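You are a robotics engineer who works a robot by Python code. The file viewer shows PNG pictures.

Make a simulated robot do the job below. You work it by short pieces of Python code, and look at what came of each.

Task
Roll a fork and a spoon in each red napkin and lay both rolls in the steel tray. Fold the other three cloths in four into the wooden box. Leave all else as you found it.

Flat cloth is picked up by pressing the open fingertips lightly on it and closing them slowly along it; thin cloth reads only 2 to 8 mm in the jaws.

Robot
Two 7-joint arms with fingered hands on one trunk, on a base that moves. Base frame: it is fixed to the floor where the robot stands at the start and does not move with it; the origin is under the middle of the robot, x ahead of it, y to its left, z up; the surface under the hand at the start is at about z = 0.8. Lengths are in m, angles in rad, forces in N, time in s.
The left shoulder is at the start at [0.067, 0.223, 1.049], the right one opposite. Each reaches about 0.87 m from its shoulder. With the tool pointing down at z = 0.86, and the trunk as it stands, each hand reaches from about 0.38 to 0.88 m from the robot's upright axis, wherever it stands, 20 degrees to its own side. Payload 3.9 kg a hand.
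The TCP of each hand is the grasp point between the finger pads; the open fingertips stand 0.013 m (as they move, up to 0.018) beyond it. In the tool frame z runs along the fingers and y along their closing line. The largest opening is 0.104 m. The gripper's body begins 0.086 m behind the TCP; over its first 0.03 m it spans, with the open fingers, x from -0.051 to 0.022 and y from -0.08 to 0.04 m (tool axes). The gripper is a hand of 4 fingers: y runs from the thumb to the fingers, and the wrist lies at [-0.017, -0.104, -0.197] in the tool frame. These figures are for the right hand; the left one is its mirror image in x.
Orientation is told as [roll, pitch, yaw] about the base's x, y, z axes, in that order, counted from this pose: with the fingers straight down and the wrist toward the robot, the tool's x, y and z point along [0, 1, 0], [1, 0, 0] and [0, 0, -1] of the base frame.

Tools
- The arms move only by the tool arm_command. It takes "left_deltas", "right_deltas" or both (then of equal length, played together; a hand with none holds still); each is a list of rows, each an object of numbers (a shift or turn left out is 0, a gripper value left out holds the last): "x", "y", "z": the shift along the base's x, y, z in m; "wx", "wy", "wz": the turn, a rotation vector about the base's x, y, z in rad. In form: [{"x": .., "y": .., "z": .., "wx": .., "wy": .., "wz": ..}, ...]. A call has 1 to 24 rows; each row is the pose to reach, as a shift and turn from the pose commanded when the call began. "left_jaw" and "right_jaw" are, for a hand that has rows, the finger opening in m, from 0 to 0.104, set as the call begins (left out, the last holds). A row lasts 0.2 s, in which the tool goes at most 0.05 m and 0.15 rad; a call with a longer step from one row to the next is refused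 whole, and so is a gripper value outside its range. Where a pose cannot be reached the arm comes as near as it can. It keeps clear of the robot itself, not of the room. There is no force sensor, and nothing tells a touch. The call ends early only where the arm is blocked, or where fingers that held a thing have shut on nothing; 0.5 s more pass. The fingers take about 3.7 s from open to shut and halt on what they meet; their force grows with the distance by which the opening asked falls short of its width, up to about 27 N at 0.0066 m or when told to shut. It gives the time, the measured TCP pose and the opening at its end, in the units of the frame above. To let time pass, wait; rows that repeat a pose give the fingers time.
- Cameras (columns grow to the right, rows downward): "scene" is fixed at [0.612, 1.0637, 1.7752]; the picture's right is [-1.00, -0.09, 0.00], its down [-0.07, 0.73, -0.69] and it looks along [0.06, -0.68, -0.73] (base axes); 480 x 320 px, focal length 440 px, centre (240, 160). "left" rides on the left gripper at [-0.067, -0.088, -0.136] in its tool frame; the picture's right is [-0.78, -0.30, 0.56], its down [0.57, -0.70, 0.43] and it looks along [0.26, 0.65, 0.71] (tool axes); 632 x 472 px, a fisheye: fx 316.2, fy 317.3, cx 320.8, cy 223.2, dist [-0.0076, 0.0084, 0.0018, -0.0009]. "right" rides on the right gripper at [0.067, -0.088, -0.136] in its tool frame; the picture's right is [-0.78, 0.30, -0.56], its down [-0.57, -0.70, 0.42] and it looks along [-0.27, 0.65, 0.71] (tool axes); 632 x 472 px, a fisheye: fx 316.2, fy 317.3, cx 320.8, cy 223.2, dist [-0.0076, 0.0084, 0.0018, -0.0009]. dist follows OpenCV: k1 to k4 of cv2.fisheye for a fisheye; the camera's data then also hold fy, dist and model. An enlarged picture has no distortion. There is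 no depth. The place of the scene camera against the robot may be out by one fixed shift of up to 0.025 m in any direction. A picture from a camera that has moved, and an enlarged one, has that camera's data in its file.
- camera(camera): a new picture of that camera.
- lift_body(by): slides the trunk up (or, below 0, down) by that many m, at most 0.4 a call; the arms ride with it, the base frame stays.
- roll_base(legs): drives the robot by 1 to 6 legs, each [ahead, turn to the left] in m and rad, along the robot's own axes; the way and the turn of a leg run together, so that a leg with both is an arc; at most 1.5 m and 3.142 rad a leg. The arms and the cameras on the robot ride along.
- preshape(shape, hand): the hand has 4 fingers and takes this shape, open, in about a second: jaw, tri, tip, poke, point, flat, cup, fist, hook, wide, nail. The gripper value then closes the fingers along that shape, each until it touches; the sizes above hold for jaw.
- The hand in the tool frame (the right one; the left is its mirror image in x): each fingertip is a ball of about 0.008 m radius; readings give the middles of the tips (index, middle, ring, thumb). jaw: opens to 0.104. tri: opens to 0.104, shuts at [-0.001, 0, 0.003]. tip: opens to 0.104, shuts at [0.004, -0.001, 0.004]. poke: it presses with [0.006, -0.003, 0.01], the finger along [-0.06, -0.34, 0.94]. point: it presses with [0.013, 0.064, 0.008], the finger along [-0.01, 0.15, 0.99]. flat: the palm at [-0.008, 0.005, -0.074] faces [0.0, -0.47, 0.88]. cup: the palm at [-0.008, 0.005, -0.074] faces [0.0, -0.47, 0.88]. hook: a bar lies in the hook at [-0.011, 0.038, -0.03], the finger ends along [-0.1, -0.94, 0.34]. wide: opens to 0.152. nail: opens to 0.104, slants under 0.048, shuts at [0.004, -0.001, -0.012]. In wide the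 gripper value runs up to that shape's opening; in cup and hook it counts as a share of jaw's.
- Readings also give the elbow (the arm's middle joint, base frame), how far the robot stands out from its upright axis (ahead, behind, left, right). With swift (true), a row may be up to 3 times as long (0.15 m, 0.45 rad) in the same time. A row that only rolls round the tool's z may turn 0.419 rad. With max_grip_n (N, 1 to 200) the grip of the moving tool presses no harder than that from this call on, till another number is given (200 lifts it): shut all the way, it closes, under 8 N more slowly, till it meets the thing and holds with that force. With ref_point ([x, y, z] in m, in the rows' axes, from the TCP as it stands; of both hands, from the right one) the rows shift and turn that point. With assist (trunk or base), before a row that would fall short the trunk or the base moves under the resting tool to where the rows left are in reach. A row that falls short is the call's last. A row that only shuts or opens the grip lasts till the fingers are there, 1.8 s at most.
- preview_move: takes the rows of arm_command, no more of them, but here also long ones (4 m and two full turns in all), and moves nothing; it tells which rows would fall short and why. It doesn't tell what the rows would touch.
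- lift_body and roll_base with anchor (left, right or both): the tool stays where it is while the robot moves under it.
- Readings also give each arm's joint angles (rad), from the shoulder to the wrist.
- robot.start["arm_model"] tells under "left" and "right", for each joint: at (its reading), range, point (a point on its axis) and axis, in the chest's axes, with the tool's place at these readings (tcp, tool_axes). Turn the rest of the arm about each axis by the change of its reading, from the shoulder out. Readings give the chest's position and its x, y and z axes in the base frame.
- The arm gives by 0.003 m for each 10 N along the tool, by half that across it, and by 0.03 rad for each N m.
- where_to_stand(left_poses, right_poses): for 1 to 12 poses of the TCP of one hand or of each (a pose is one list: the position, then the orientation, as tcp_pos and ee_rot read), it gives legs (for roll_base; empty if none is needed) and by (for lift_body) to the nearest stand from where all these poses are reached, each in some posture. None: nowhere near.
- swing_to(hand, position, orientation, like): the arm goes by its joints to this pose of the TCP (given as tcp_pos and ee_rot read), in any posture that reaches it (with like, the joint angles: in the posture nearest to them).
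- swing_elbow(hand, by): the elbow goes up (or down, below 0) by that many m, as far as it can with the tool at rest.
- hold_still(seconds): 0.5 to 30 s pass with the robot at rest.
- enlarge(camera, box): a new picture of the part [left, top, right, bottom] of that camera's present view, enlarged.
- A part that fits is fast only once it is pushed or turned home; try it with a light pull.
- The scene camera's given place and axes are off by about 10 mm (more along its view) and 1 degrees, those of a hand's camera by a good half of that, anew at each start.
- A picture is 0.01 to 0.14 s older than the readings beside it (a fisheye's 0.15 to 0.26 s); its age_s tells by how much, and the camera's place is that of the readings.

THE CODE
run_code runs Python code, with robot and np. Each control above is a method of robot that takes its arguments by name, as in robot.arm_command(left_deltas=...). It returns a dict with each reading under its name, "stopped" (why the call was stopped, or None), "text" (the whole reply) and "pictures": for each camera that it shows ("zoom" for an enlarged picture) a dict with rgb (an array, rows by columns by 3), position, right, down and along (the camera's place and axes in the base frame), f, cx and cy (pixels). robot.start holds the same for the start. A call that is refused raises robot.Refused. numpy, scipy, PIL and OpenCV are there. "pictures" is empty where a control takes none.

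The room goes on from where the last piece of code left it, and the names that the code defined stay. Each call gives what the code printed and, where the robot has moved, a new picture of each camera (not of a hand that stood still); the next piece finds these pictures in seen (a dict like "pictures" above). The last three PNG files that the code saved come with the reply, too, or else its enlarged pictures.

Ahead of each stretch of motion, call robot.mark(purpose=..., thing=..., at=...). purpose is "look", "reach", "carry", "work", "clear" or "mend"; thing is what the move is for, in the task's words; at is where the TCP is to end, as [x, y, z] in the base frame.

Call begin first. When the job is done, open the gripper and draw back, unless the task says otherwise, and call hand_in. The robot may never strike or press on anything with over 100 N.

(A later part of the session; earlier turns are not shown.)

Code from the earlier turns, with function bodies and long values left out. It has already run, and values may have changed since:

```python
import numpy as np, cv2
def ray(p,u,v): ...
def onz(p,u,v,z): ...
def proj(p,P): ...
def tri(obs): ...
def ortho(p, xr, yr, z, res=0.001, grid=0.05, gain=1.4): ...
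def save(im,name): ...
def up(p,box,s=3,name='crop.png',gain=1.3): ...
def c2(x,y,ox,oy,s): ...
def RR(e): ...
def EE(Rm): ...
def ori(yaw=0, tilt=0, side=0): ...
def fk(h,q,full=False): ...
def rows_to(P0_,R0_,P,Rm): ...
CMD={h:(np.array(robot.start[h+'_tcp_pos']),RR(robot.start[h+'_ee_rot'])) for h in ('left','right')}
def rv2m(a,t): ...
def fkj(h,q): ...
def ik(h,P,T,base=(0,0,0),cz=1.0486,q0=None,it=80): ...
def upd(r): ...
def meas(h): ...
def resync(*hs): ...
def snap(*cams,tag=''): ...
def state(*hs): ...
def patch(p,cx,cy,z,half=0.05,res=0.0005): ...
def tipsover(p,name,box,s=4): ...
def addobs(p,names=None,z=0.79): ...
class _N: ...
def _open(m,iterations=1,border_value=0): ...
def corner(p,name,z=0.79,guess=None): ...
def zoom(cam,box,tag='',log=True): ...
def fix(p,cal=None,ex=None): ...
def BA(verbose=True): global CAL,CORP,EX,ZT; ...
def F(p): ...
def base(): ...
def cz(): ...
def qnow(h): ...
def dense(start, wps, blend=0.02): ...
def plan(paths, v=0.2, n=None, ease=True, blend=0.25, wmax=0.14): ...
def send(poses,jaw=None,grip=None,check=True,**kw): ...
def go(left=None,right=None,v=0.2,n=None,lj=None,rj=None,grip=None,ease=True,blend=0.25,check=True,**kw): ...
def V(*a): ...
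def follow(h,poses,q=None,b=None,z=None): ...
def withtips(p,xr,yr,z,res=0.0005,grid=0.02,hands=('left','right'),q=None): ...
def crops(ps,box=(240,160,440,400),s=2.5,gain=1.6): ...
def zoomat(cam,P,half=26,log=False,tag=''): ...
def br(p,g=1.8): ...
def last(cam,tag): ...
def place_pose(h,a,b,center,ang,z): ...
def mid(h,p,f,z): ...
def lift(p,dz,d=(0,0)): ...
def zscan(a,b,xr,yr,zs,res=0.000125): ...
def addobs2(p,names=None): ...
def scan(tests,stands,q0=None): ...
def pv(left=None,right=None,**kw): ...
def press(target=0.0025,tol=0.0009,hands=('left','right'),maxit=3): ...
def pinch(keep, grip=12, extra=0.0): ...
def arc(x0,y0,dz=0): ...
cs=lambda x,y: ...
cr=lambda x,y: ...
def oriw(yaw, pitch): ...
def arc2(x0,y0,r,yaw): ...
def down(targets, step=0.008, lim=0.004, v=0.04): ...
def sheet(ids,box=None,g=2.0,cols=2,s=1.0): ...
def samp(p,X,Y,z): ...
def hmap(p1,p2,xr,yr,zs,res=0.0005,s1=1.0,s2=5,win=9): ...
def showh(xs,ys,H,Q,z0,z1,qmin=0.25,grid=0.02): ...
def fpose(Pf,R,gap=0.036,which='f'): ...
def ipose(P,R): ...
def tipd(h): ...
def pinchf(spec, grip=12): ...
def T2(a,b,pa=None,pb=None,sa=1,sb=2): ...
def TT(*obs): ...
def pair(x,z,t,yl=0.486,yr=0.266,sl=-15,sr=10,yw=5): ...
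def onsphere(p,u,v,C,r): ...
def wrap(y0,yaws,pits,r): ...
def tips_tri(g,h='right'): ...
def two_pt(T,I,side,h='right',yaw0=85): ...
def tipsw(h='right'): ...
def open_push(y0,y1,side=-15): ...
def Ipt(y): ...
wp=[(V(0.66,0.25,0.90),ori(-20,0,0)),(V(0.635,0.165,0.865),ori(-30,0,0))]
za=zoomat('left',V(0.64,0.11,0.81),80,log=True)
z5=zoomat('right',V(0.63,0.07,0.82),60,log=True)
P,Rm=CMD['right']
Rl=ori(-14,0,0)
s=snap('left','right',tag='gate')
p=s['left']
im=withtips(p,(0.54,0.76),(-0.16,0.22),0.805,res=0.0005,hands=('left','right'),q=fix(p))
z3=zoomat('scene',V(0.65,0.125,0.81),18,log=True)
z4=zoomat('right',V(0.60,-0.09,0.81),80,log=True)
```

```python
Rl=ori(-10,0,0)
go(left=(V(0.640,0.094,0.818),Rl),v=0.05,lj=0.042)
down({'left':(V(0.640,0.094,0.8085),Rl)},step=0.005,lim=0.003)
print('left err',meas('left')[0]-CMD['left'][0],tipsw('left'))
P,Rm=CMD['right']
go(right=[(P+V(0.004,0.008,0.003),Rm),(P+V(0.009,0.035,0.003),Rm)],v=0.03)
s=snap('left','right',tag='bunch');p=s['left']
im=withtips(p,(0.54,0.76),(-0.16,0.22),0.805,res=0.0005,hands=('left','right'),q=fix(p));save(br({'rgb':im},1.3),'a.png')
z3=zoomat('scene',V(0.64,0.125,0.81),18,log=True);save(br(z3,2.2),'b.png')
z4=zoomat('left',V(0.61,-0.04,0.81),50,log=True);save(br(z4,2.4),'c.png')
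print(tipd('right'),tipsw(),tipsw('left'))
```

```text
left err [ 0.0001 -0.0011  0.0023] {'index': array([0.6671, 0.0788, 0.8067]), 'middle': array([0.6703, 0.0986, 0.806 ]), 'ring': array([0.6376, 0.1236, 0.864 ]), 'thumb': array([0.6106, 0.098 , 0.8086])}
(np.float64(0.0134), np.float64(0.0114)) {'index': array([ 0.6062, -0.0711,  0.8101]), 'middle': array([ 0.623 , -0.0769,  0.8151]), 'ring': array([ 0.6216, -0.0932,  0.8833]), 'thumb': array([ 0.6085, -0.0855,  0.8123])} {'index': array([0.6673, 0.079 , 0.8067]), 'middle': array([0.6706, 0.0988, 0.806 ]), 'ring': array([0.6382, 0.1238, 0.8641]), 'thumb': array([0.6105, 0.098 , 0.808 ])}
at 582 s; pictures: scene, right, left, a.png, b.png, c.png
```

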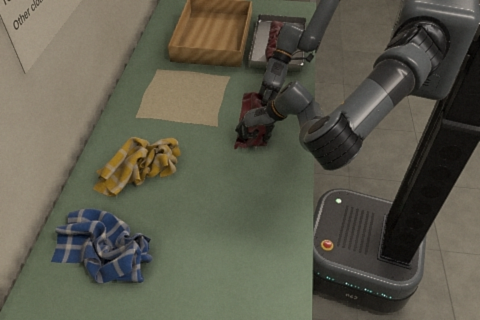

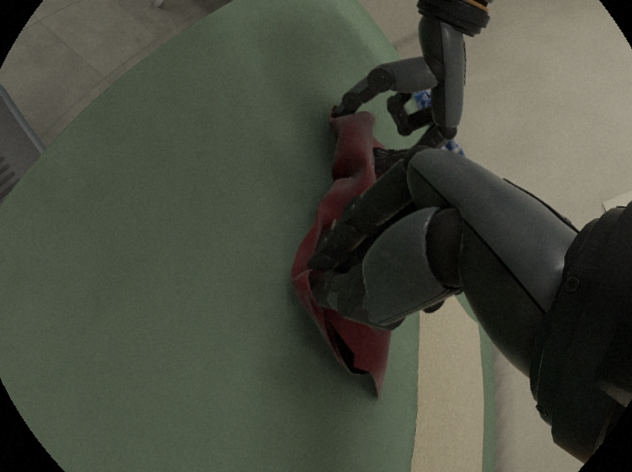

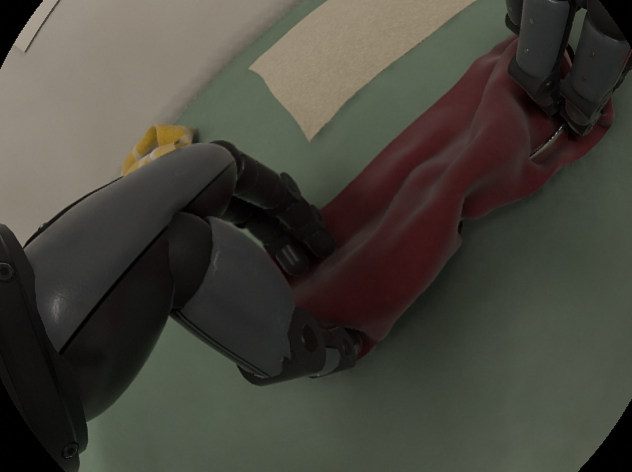

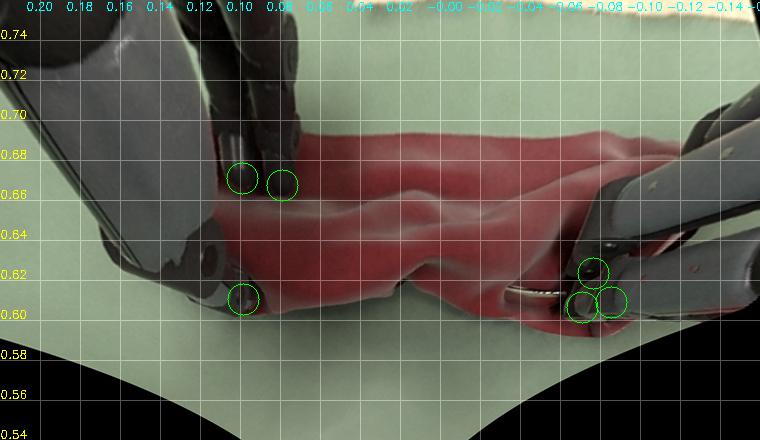

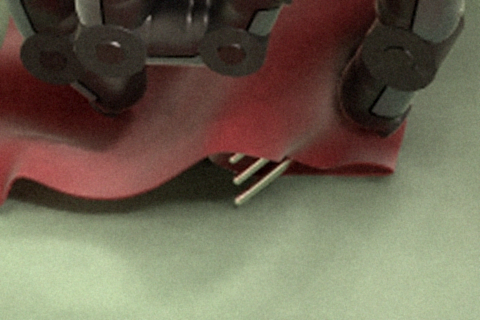

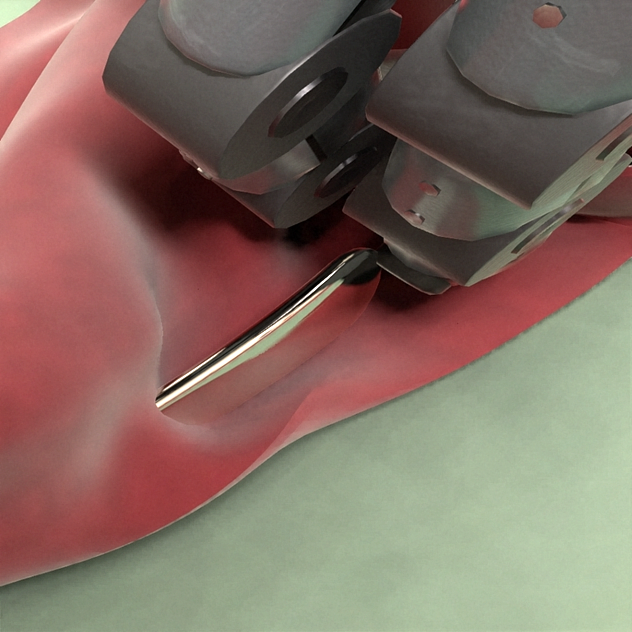

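```python
P,Rm=CMD['right']
go(right=(P+V(0.007,0.024,0.0),Rm),v=0.03)
s=snap('left','right',tag='bunch2');p=s['left']
im=withtips(p,(0.54,0.76),(-0.16,0.22),0.805,res=0.0005,hands=('left','right'),q=fix(p));save(br({'rgb':im},1.3),'a.png')
z3=zoomat('scene',V(0.64,0.125,0.81),18,log=True);save(br(z3,2.2),'b.png')
z4=zoomat('left',V(0.62,-0.01,0.81),70,log=True);save(br(z4,2.4),'c.png')
print(tipd('right'),tipsw(),tipsw('left'))
```

```text
(np.float64(0.0132), np.float64(0.0094)) {'index': array([ 0.6138, -0.046 ,  0.8076]), 'middle': array([ 0.6296, -0.0535,  0.8134]), 'ring': array([ 0.6284, -0.0681,  0.8831]), 'thumb': array([ 0.6159, -0.0604,  0.8124])} {'index': array([0.6672, 0.079 , 0.8058]), 'middle': array([0.6705, 0.0988, 0.8051]), 'ring': array([0.6381, 0.1238, 0.8632]), 'thumb': array([0.6104, 0.098 , 0.8071])}
at 584 s; pictures: scene, right, a.png, b.png, c.png
```

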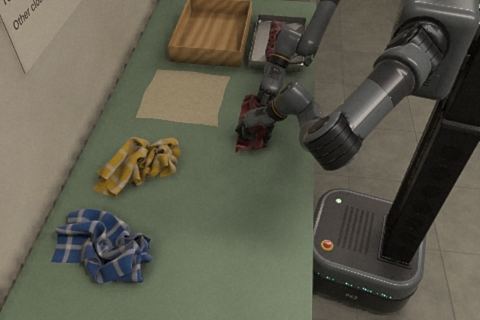

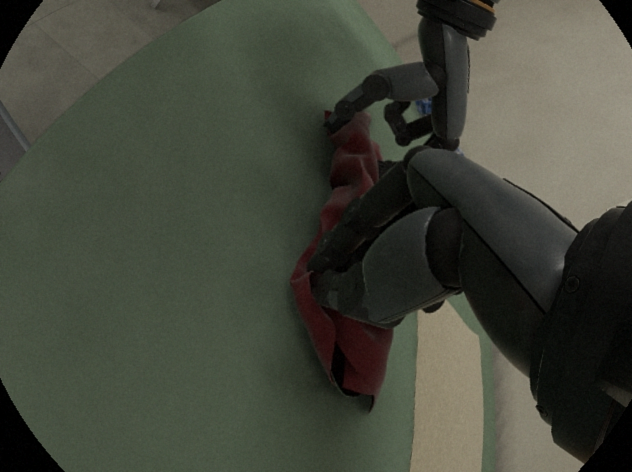

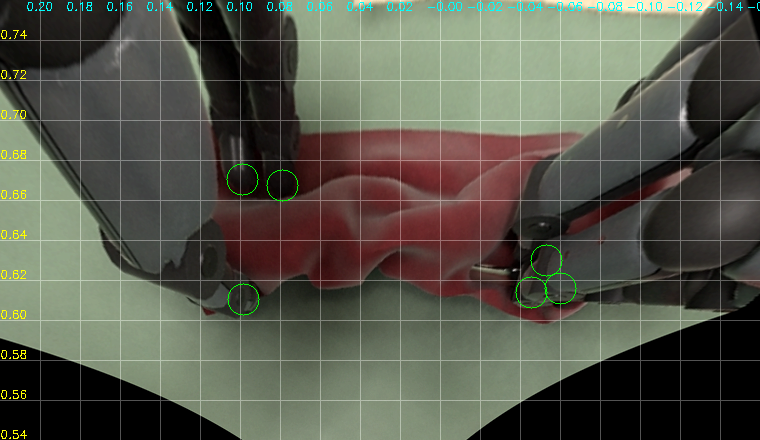

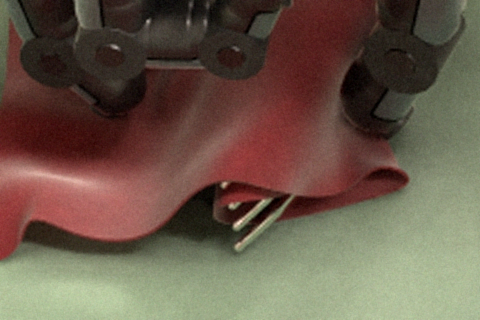

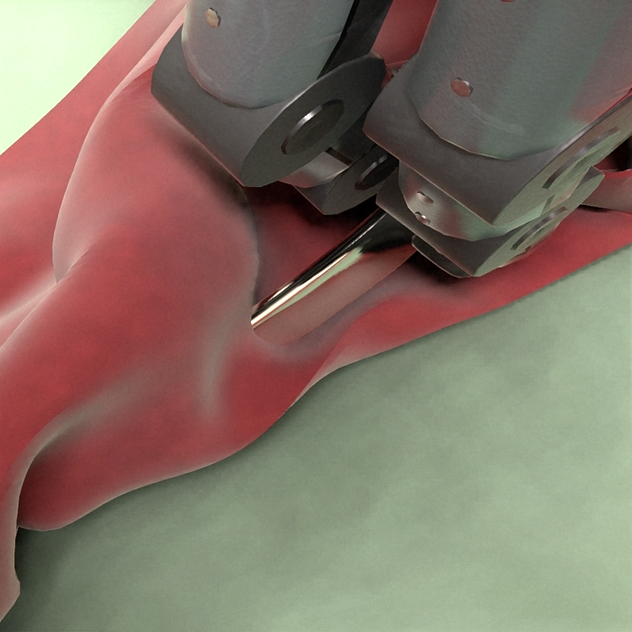

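```python
P,Rm=CMD['left']
ps=[(P+V(-0.003*min(1,k/7),0.002*min(1,k/7),0.0015),Rm) for k in range(1,11)]
send({'left':ps},{'left':0},18)
s=snap('left','right',tag='neck');p=s['left']
im=withtips(p,(0.54,0.76),(-0.16,0.22),0.805,res=0.0005,hands=('left','right'),q=fix(p));save(br({'rgb':im},1.3),'a.png')
z3=zoomat('scene',V(0.64,0.125,0.81),22,log=True);save(br(z3,2.2),'b.png')
z4=zoomat('left',V(0.62,-0.01,0.81),70,log=True);save(br(z4,2.4),'c.png')
print(tipd('right'),tipd('left'),tipsw(),tipsw('left'))
```

```text
(np.float64(0.0117), np.float64(0.0076)) (np.float64(0.0225), np.float64(0.0189)) {'index': array([ 0.6136, -0.0463,  0.8074]), 'middle': array([ 0.6292, -0.054 ,  0.8131]), 'ring': array([ 0.6282, -0.0684,  0.8829]), 'thumb': array([ 0.6161, -0.0591,  0.8113])} {'index': array([0.6435, 0.0858, 0.8066]), 'middle': array([0.6431, 0.1043, 0.807 ]), 'ring': array([0.6346, 0.1252, 0.8698]), 'thumb': array([0.6226, 0.0966, 0.8077])}
at 587 s; pictures: scene, left, a.png, b.png, c.png
```

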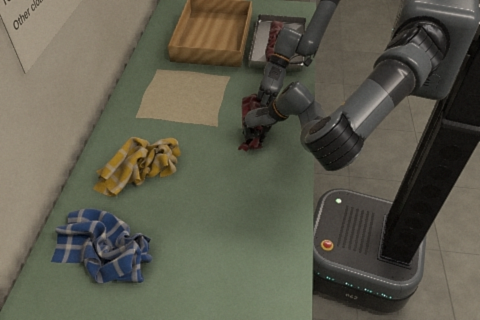

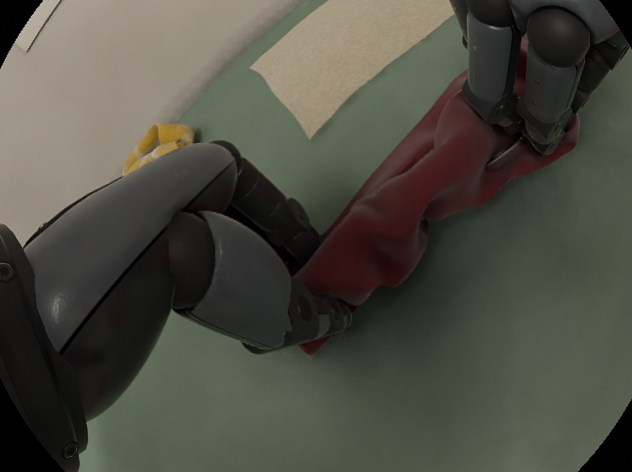

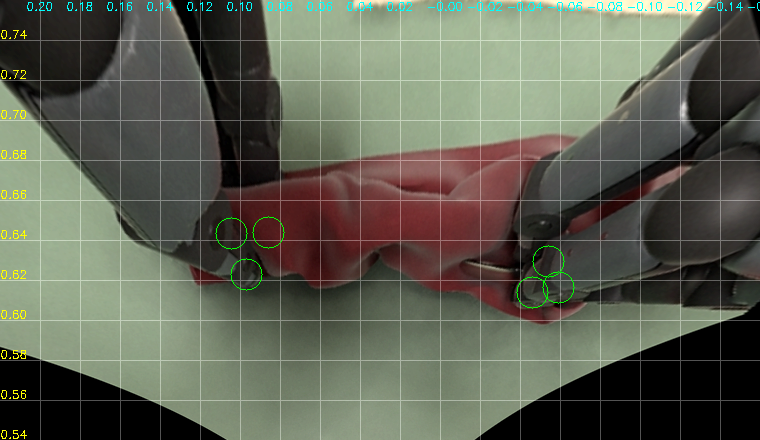

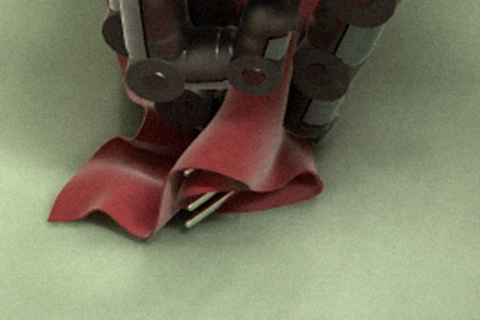

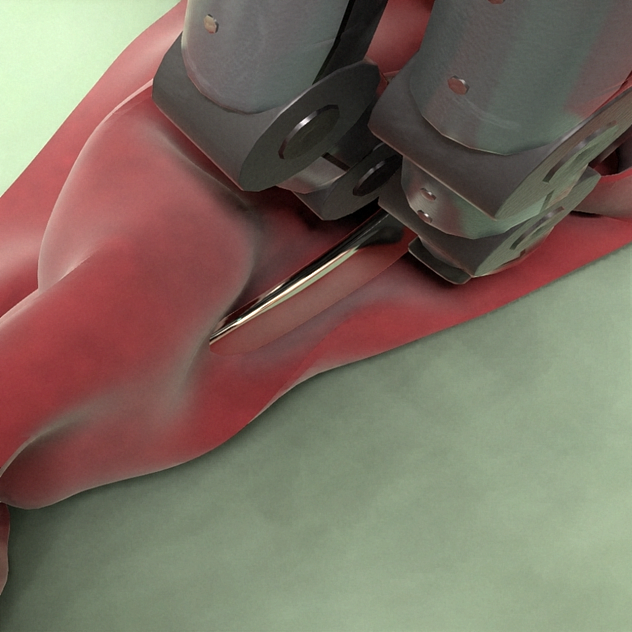

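```python
P,Rm=CMD['right']
go(right=[(P+V(-0.001,-0.010,0.004),Rm),(P+V(-0.005,-0.044,0.005),Rm)],v=0.03)
s=snap('left','right',tag='pull');p=s['left']
im=withtips(p,(0.54,0.76),(-0.16,0.22),0.805,res=0.0005,hands=('left','right'),q=fix(p));save(br({'rgb':im},1.3),'a.png')
z4=zoomat('left',V(0.62,-0.04,0.81),60,log=True);save(br(z4,2.4),'c.png')
print(tipd('right'),tipd('left'),tipsw(),meas('right')[0]-CMD['right'][0],meas('left')[0]-CMD['left'][0])
```

```text
(np.float64(0.0127), np.float64(0.0086)) (np.float64(0.0211), np.float64(0.0175)) {'index': array([ 0.6094, -0.0891,  0.8129]), 'middle': array([ 0.625 , -0.0968,  0.8187]), 'ring': array([ 0.6239, -0.1113,  0.8883]), 'thumb': array([ 0.6116, -0.1029,  0.8167])} [-0.0001  0.0011  0.0012] [-0.0005 -0.0023  0.0015]
at 589 s; pictures: scene, right, a.png, c.png
```

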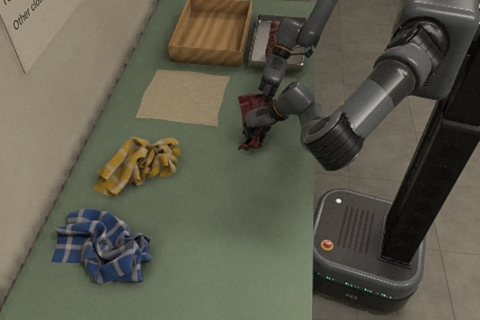

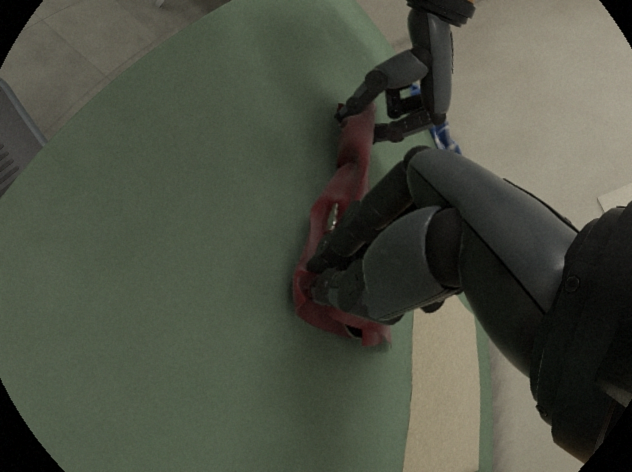

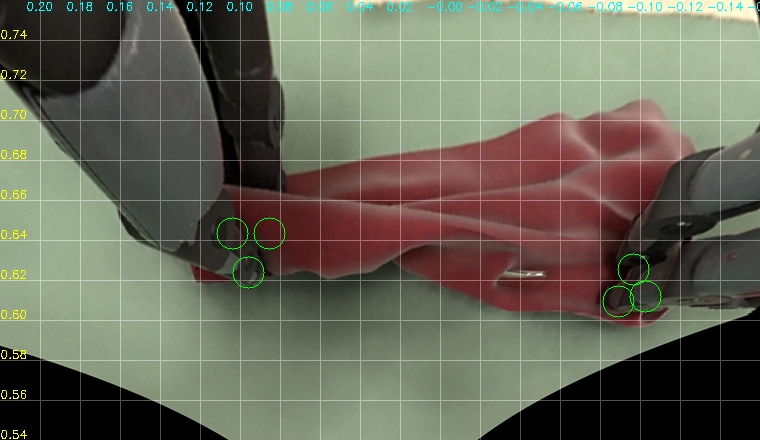

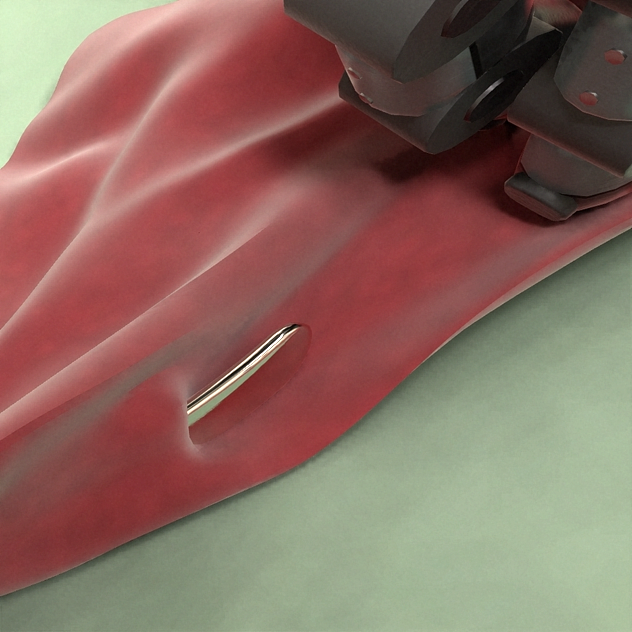

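```python
P,Rm=CMD['right']
go(right=(P+V(0.001,-0.014,0.002),Rm),v=0.02)
s=snap('left','right',tag='pull2');p=s['left']
im=withtips(p,(0.54,0.76),(-0.16,0.22),0.805,res=0.0005,hands=('left','right'),q=fix(p));save(br({'rgb':im},1.3),'a.png')
z4=zoomat('left',V(0.62,-0.04,0.81),60,log=True);save(br(z4,2.4),'c.png')
z3=zoomat('scene',V(0.64,0.125,0.81),22,log=True);save(br(z3,2.2),'b.png')
print(tipd('right'),tipd('left'),tipsw(),meas('right')[0]-CMD['right'][0],meas('left')[0]-CMD['left'][0])
```

```text
(np.float64(0.0126), np.float64(0.0085)) (np.float64(0.0211), np.float64(0.0188)) {'index': array([ 0.6096, -0.1012,  0.8146]), 'middle': array([ 0.6252, -0.1089,  0.8203]), 'ring': array([ 0.6241, -0.1236,  0.8899]), 'thumb': array([ 0.6139, -0.1152,  0.8183])} [-0.0009  0.003   0.0008] [-0.0006 -0.0042  0.0015]
at 592 s; pictures: scene, right, a.png, c.png, b.png
```

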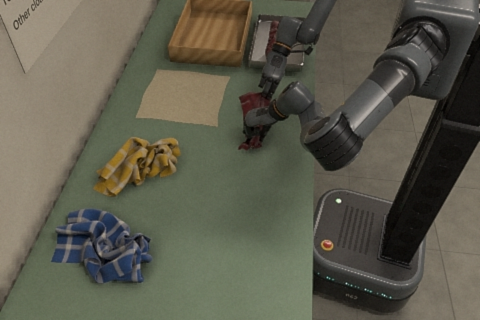

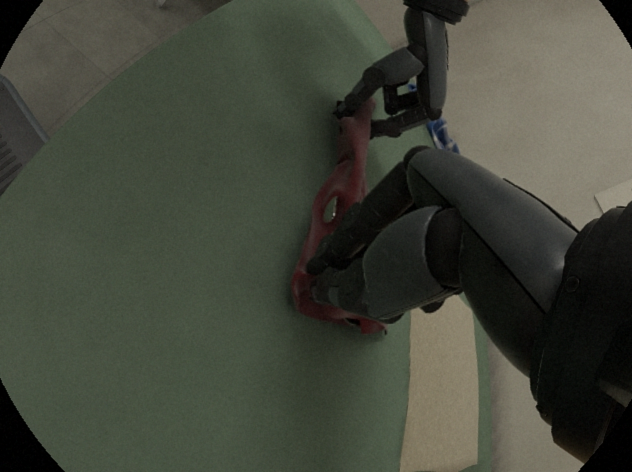

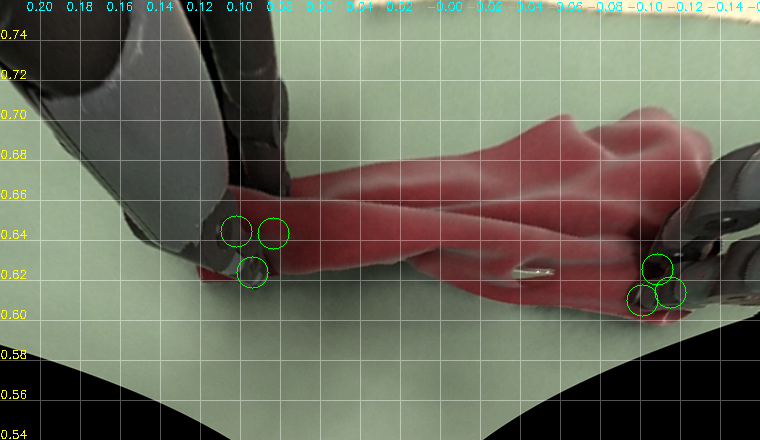

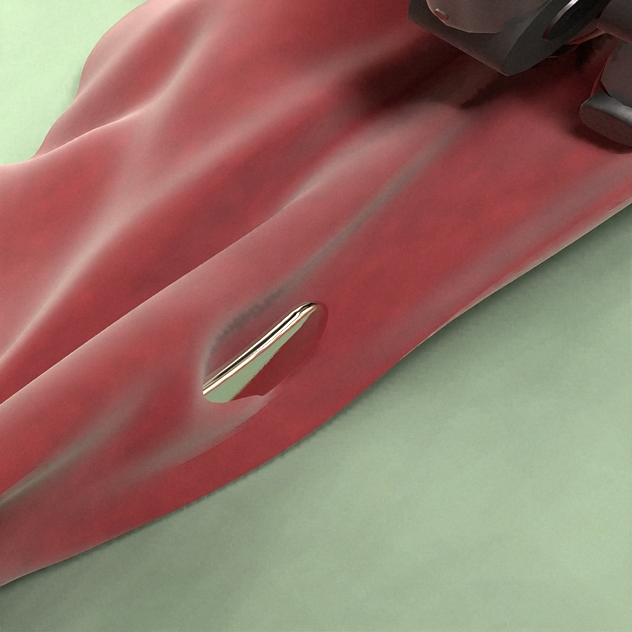

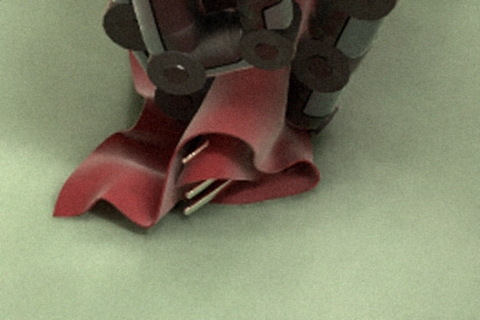

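```python
P,Rm=CMD['right'];L=CMD['left']
ps=[(P,Rm),(P+V(-0.005,-0.003,0.001),Rm),(P+V(-0.009,-0.006,0.003),Rm),(P+V(-0.003,-0.009,0.005),Rm),(P+V(0.004,-0.011,0.006),Rm),(P+V(0,-0.013,0.006),Rm)]
send({'right':ps,'left':[L]*len(ps)},{'right':0,'left':0},200)
s=snap('left','right',tag='pull3');p=s['left']
im=withtips(p,(0.54,0.76),(-0.16,0.22),0.805,res=0.0005,hands=('left','right'),q=fix(p));save(br({'rgb':im},1.3),'a.png')
z4=zoomat('left',V(0.62,-0.04,0.81),60,log=True);save(br(z4,2.4),'c.png')
z3=zoomat('scene',V(0.64,0.125,0.81),22,log=True);save(br(z3,2.2),'b.png')
print(tipd('right'),tipd('left'),tipsw(),meas('right')[0]-CMD['right'][0],meas('left')[0]-CMD['left'][0])
```

```text
(np.float64(0.0093), np.float64(0.009)) (np.float64(0.0211), np.float64(0.0188)) {'index': array([ 0.6089, -0.1137,  0.822 ]), 'middle': array([ 0.6265, -0.1177,  0.8261]), 'ring': array([ 0.624 , -0.1344,  0.8965]), 'thumb': array([ 0.6123, -0.1241,  0.8246])} [-0.0012  0.0053  0.0014] [-0.001  -0.006   0.0015]
at 594 s; pictures: scene, right, a.png, c.png, b.png
```

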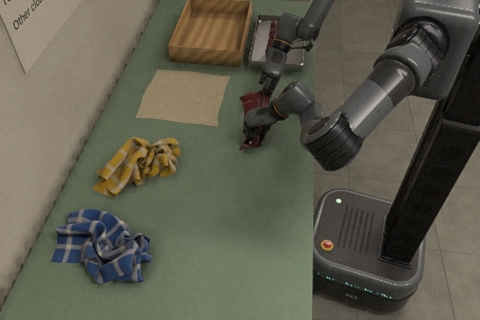

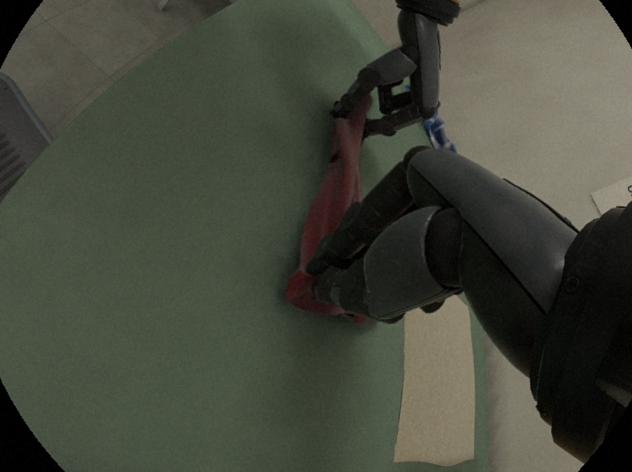

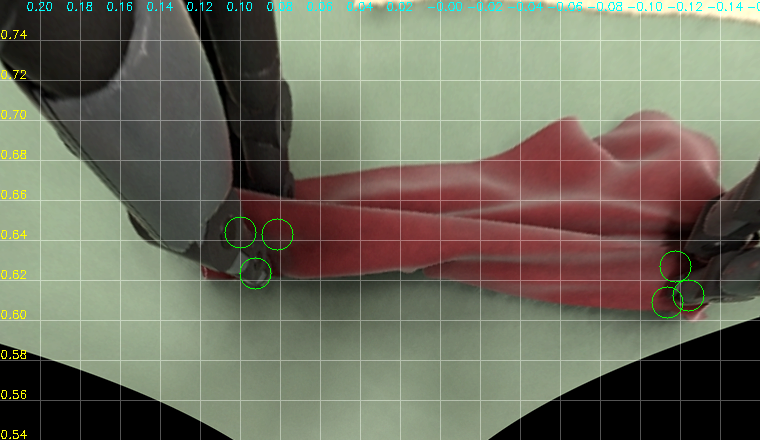

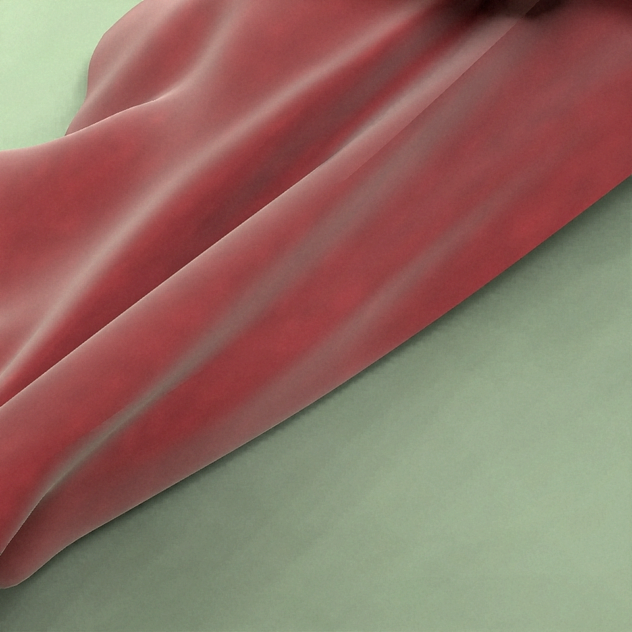

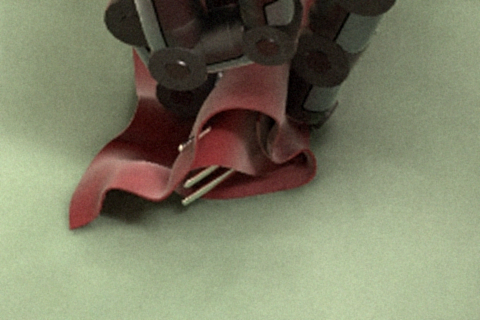

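```python
P,Rm=CMD['right']
go(right=(P+V(0.001,0.014,-0.008),Rm),v=0.04)
P,Rm=CMD['right']
go(right=(P+V(0,0.0,0.004),Rm),n=5,rj=0.03,ease=False,grip=15)
go(right=[(P+V(0.004,-0.012,0.035),ori(75,0,-5)),(V(0.635,-0.165,0.865),ori(55,0,0))],v=0.07,rj=0.055)
s=snap('left','right',tag='B right end2');p=s['left']
im=withtips(p,(0.54,0.76),(-0.20,0.20),0.805,res=0.0005,hands=('left','right'),q=fix(p));save(br({'rgb':im},1.3),'a.png')
z4=zoomat('right',V(0.65,-0.11,0.81),100,log=True);save(br(z4,2.4),'b.png')
z3=zoomat('left',V(0.65,-0.10,0.81),70,log=True);save(br(z3,2.2),'c.png')
print(tipd('left'))
```

```text
(np.float64(0.0199), np.float64(0.0188))
at 599 s; pictures: scene, right, left, a.png, b.png, c.png
```

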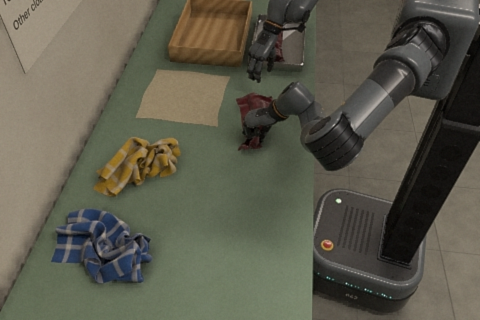

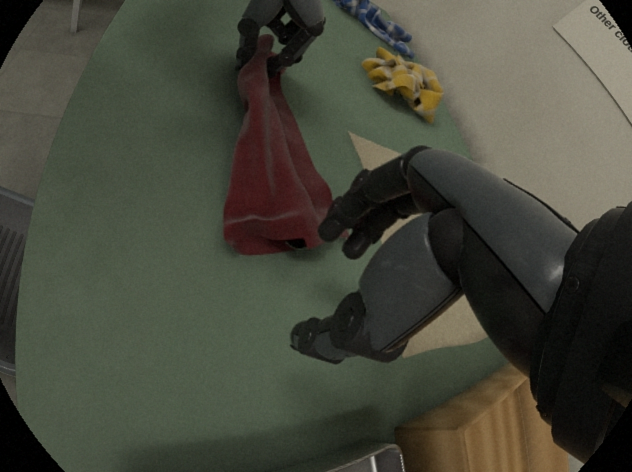

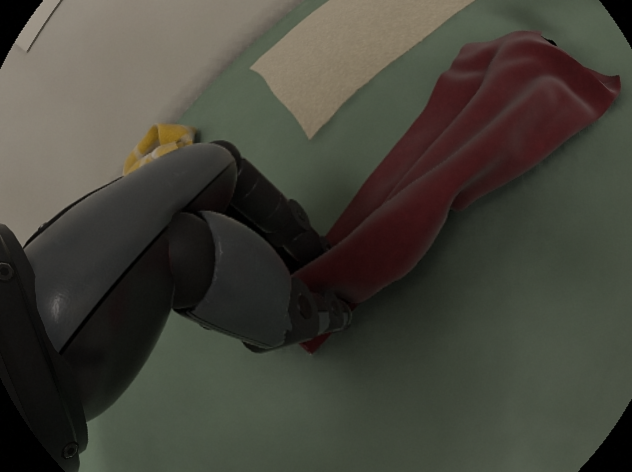

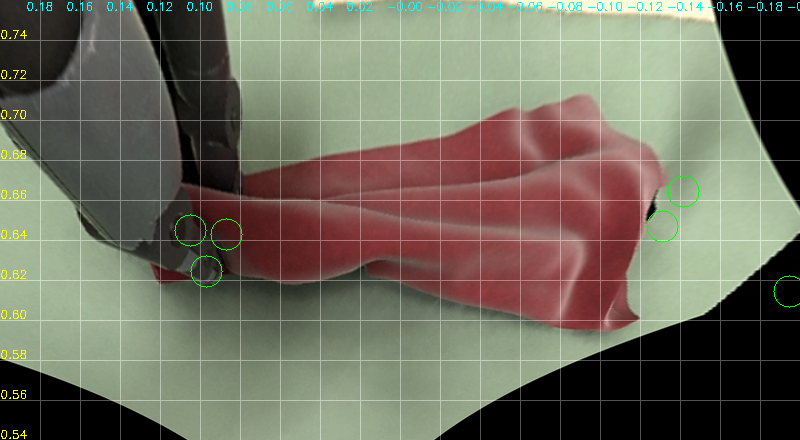

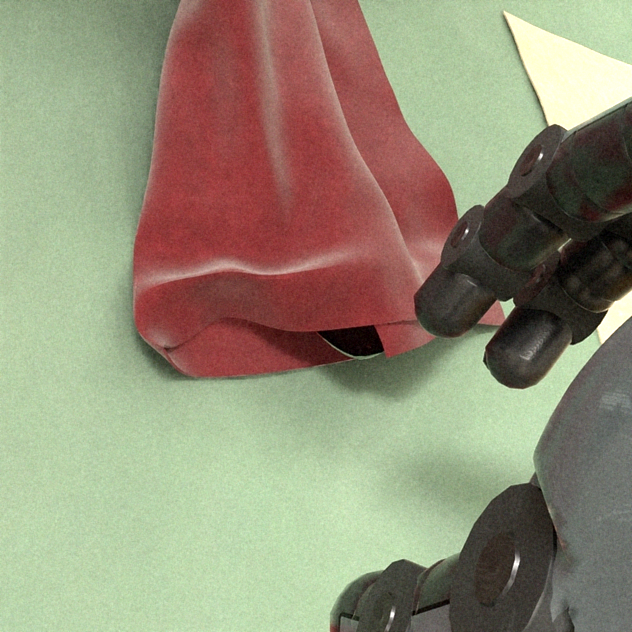

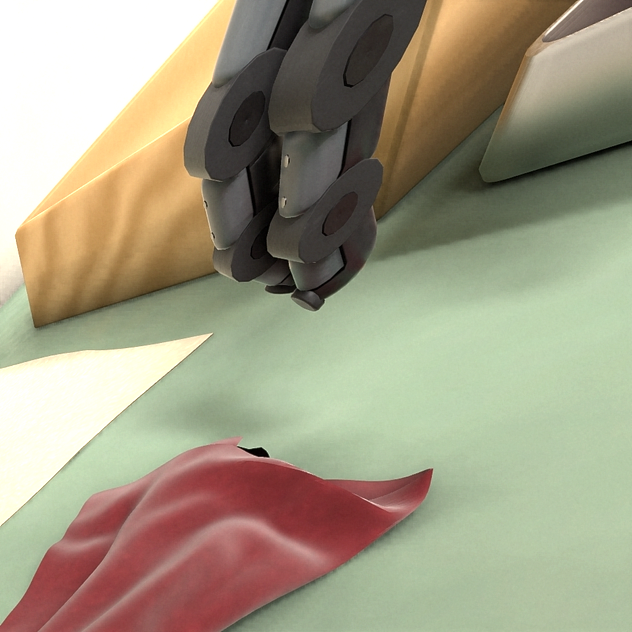

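```python
robot.mark(purpose='work',thing='second red napkin: draw the wrap tight by its tail',at=[0.70,-0.09,0.81])
go(right=[(V(0.68,-0.13,0.86),ori(62,0,0)),(V(0.702,-0.095,0.848),ori(70,0,0))],v=0.08,rj=0.032)
s=snap('left','right',tag='tail corner');p=s['right']
im=withtips(p,(0.58,0.78),(-0.20,0.0),0.803,res=0.0004,hands=('right',),q=fix(p));save(br({'rgb':im},1.3),'a.png')
z4=zoomat('right',V(0.68,-0.10,0.81),90,log=True);save(br(z4,2.4),'b.png')
z3=zoomat('left',V(0.69,-0.09,0.81),50,log=True);save(br(z3,2.2),'c.png')
```

```text
at 601 s; pictures: scene, right, a.png, b.png, c.png
```

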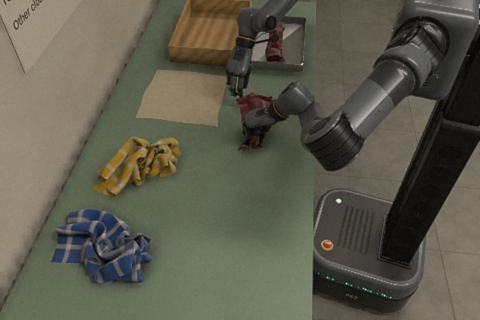

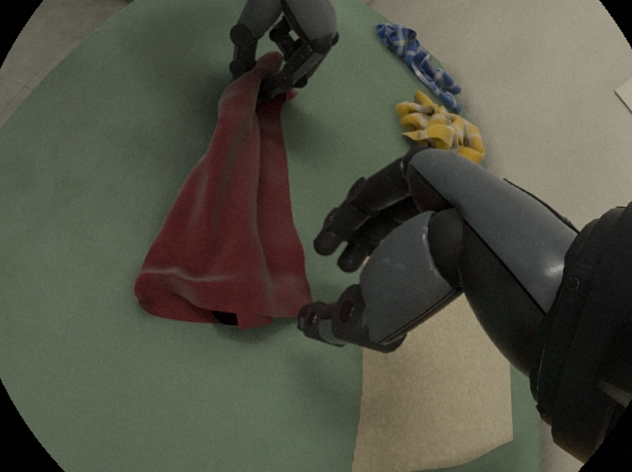

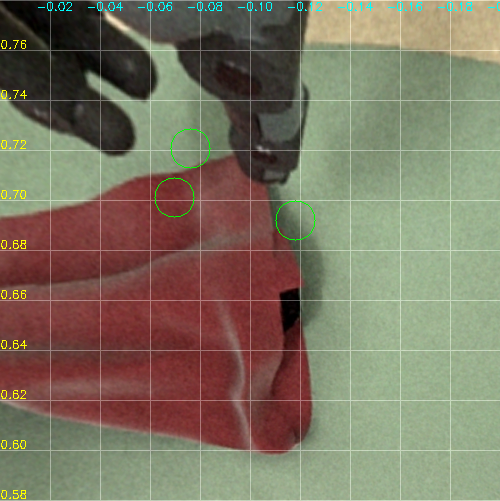

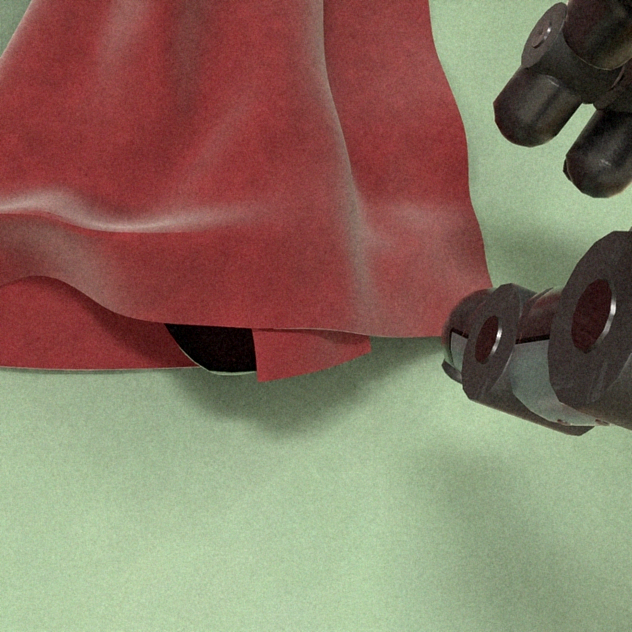

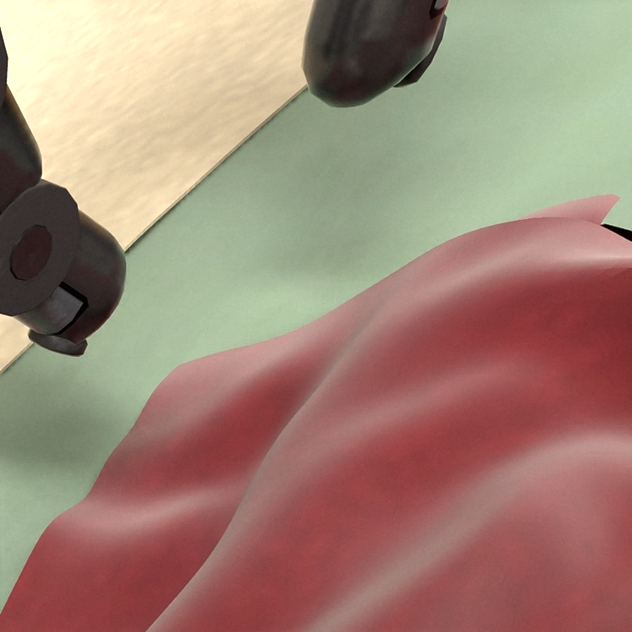

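```python
Rr=ori(88,0,0)
go(right=[(V(0.700,-0.078,0.83),Rr),(V(0.700,-0.076,0.818),Rr)],v=0.06)
down({'right':(V(0.700,-0.076,0.809),Rr)},step=0.005,lim=0.003)
print(meas('right')[0]-CMD['right'][0],tipsw())
pinch({'right':0},grip=14)
s=snap('left','right',tag='tail pinched');p=s['right']
z4=zoomat('right',V(0.68,-0.09,0.81),90,log=True);save(br(z4,2.4),'b.png')
z3=zoomat('left',V(0.69,-0.08,0.81),50,log=True);save(br(z3,2.2),'c.png')
```

```text
[-0.0005 -0.0001  0.0026] {'index': array([ 0.6918, -0.0523,  0.8079]), 'middle': array([ 0.7122, -0.0525,  0.8078]), 'ring': array([ 0.7292, -0.084 ,  0.8658]), 'thumb': array([ 0.6979, -0.101 ,  0.8091])}
right index-thumb 0.0072 middle-thumb 0.0014 gap 0.0 pos [0.7, -0.0763, 0.8115]
at 607 s; pictures: scene, right, b.png, c.png
```

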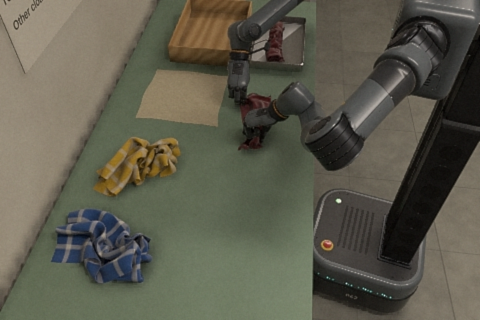

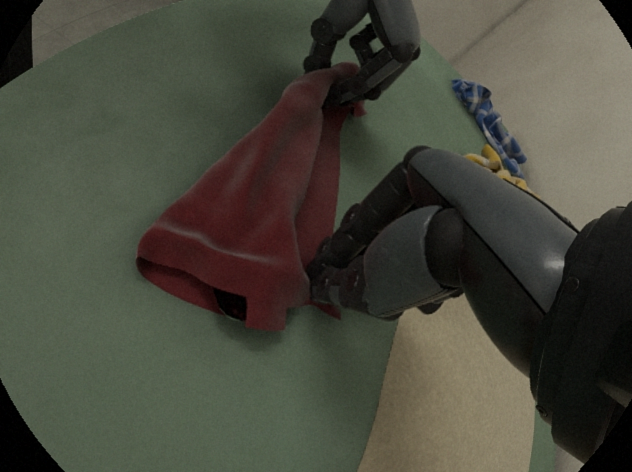

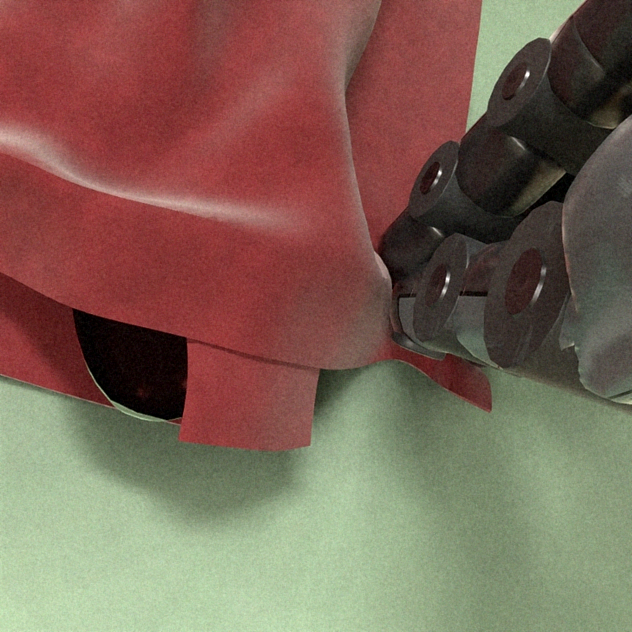

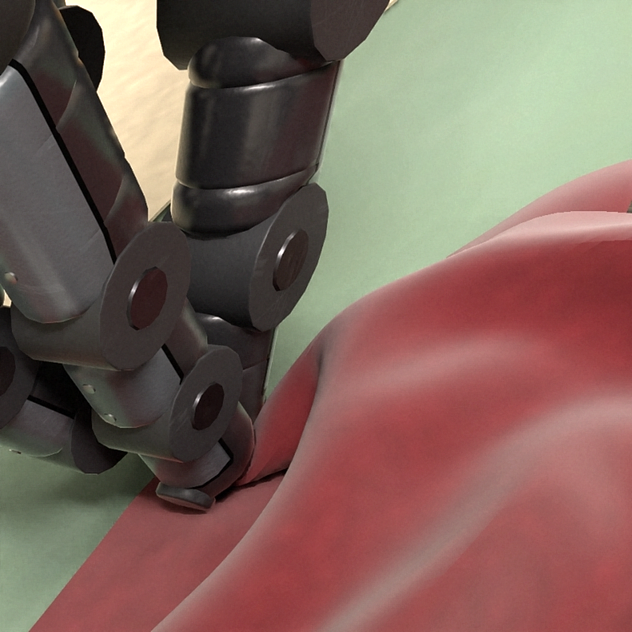

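```python
P,Rm=CMD['right']
go(right=[(P+V(0.008,-0.008,0.012),Rm),(P+V(0.030,-0.020,0.022),Rm)],v=0.04)
s=snap('left','right',tag='tail pull');p=s['right']
z4=zoomat('right',V(0.68,-0.10,0.81),100,log=True);save(br(z4,2.4),'b.png')
z3=zoomat('left',V(0.68,-0.08,0.81),70,log=True);save(br(z3,2.2),'c.png');print(tipd('right'))
```

```text
(np.float64(0.0107), np.float64(0.0064))
at 609 s; pictures: scene, right, b.png, c.png
```

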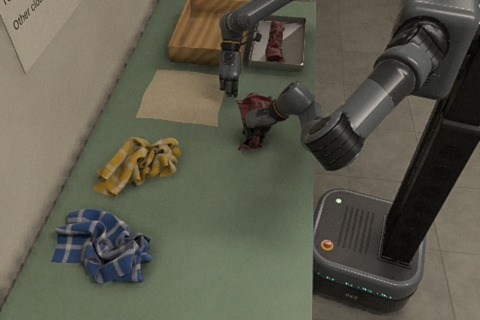

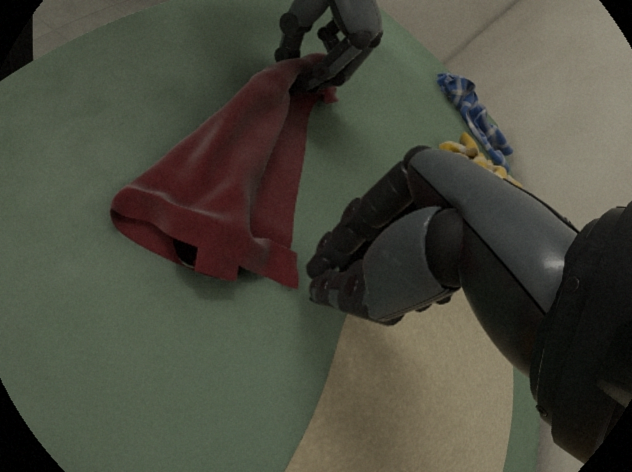

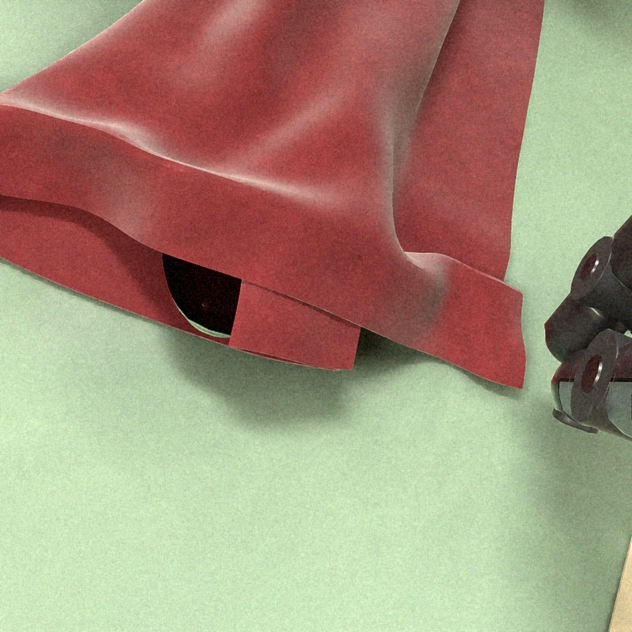

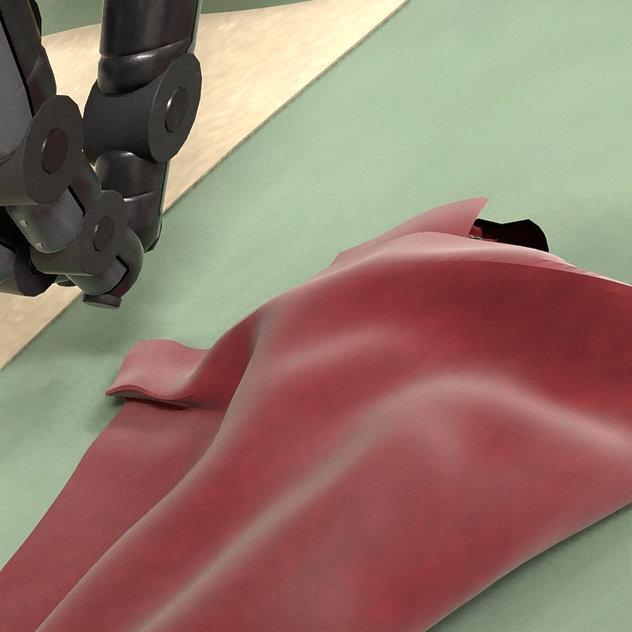

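```python
Rr=ori(88,-6,0)
print('corner',np.round(onz(fix(z4),523,387,0.80),4),'pleat',np.round(onz(fix(z4),520,295,0.803),4),'fold',np.round(onz(fix(z4),355,370,0.812),4))
go(right=[(V(0.705,-0.088,0.828),Rr),(V(0.700,-0.088,0.816),Rr)],v=0.06)
down({'right':(V(0.700,-0.088,0.8095),Rr)},step=0.004,lim=0.003)
print(meas('right')[0]-CMD['right'][0],tipsw())
P,Rm=CMD['right']
go(right=(P+V(0.034,-0.018,0),Rm),v=0.04)
s=snap('left','right',tag='tail drag');p=s['right']
z4=zoomat('right',V(0.68,-0.10,0.81),100,log=True);save(br(z4,2.4),'b.png')
z3=zoomat('left',V(0.68,-0.08,0.81),70,log=True);save(br(z3,2.2),'c.png')
im=withtips(s['left'],(0.54,0.78),(-0.20,0.20),0.805,res=0.0005,hands=('left','right'),q=fix(s['left']));save(br({'rgb':im},1.3),'a.png')
```

```text
corner [ 0.7262 -0.0937  0.8   ] pleat [ 0.7157 -0.0734  0.803 ] fold [ 0.6858 -0.1163  0.812 ]
[-0.0005  0.0003  0.0027] {'index': array([ 0.6926, -0.0837,  0.8069]), 'middle': array([ 0.7106, -0.0893,  0.8081]), 'ring': array([ 0.7291, -0.0871,  0.8763]), 'thumb': array([ 0.7001, -0.0919,  0.8099])}
at 613 s; pictures: scene, right, b.png, c.png, a.png
```

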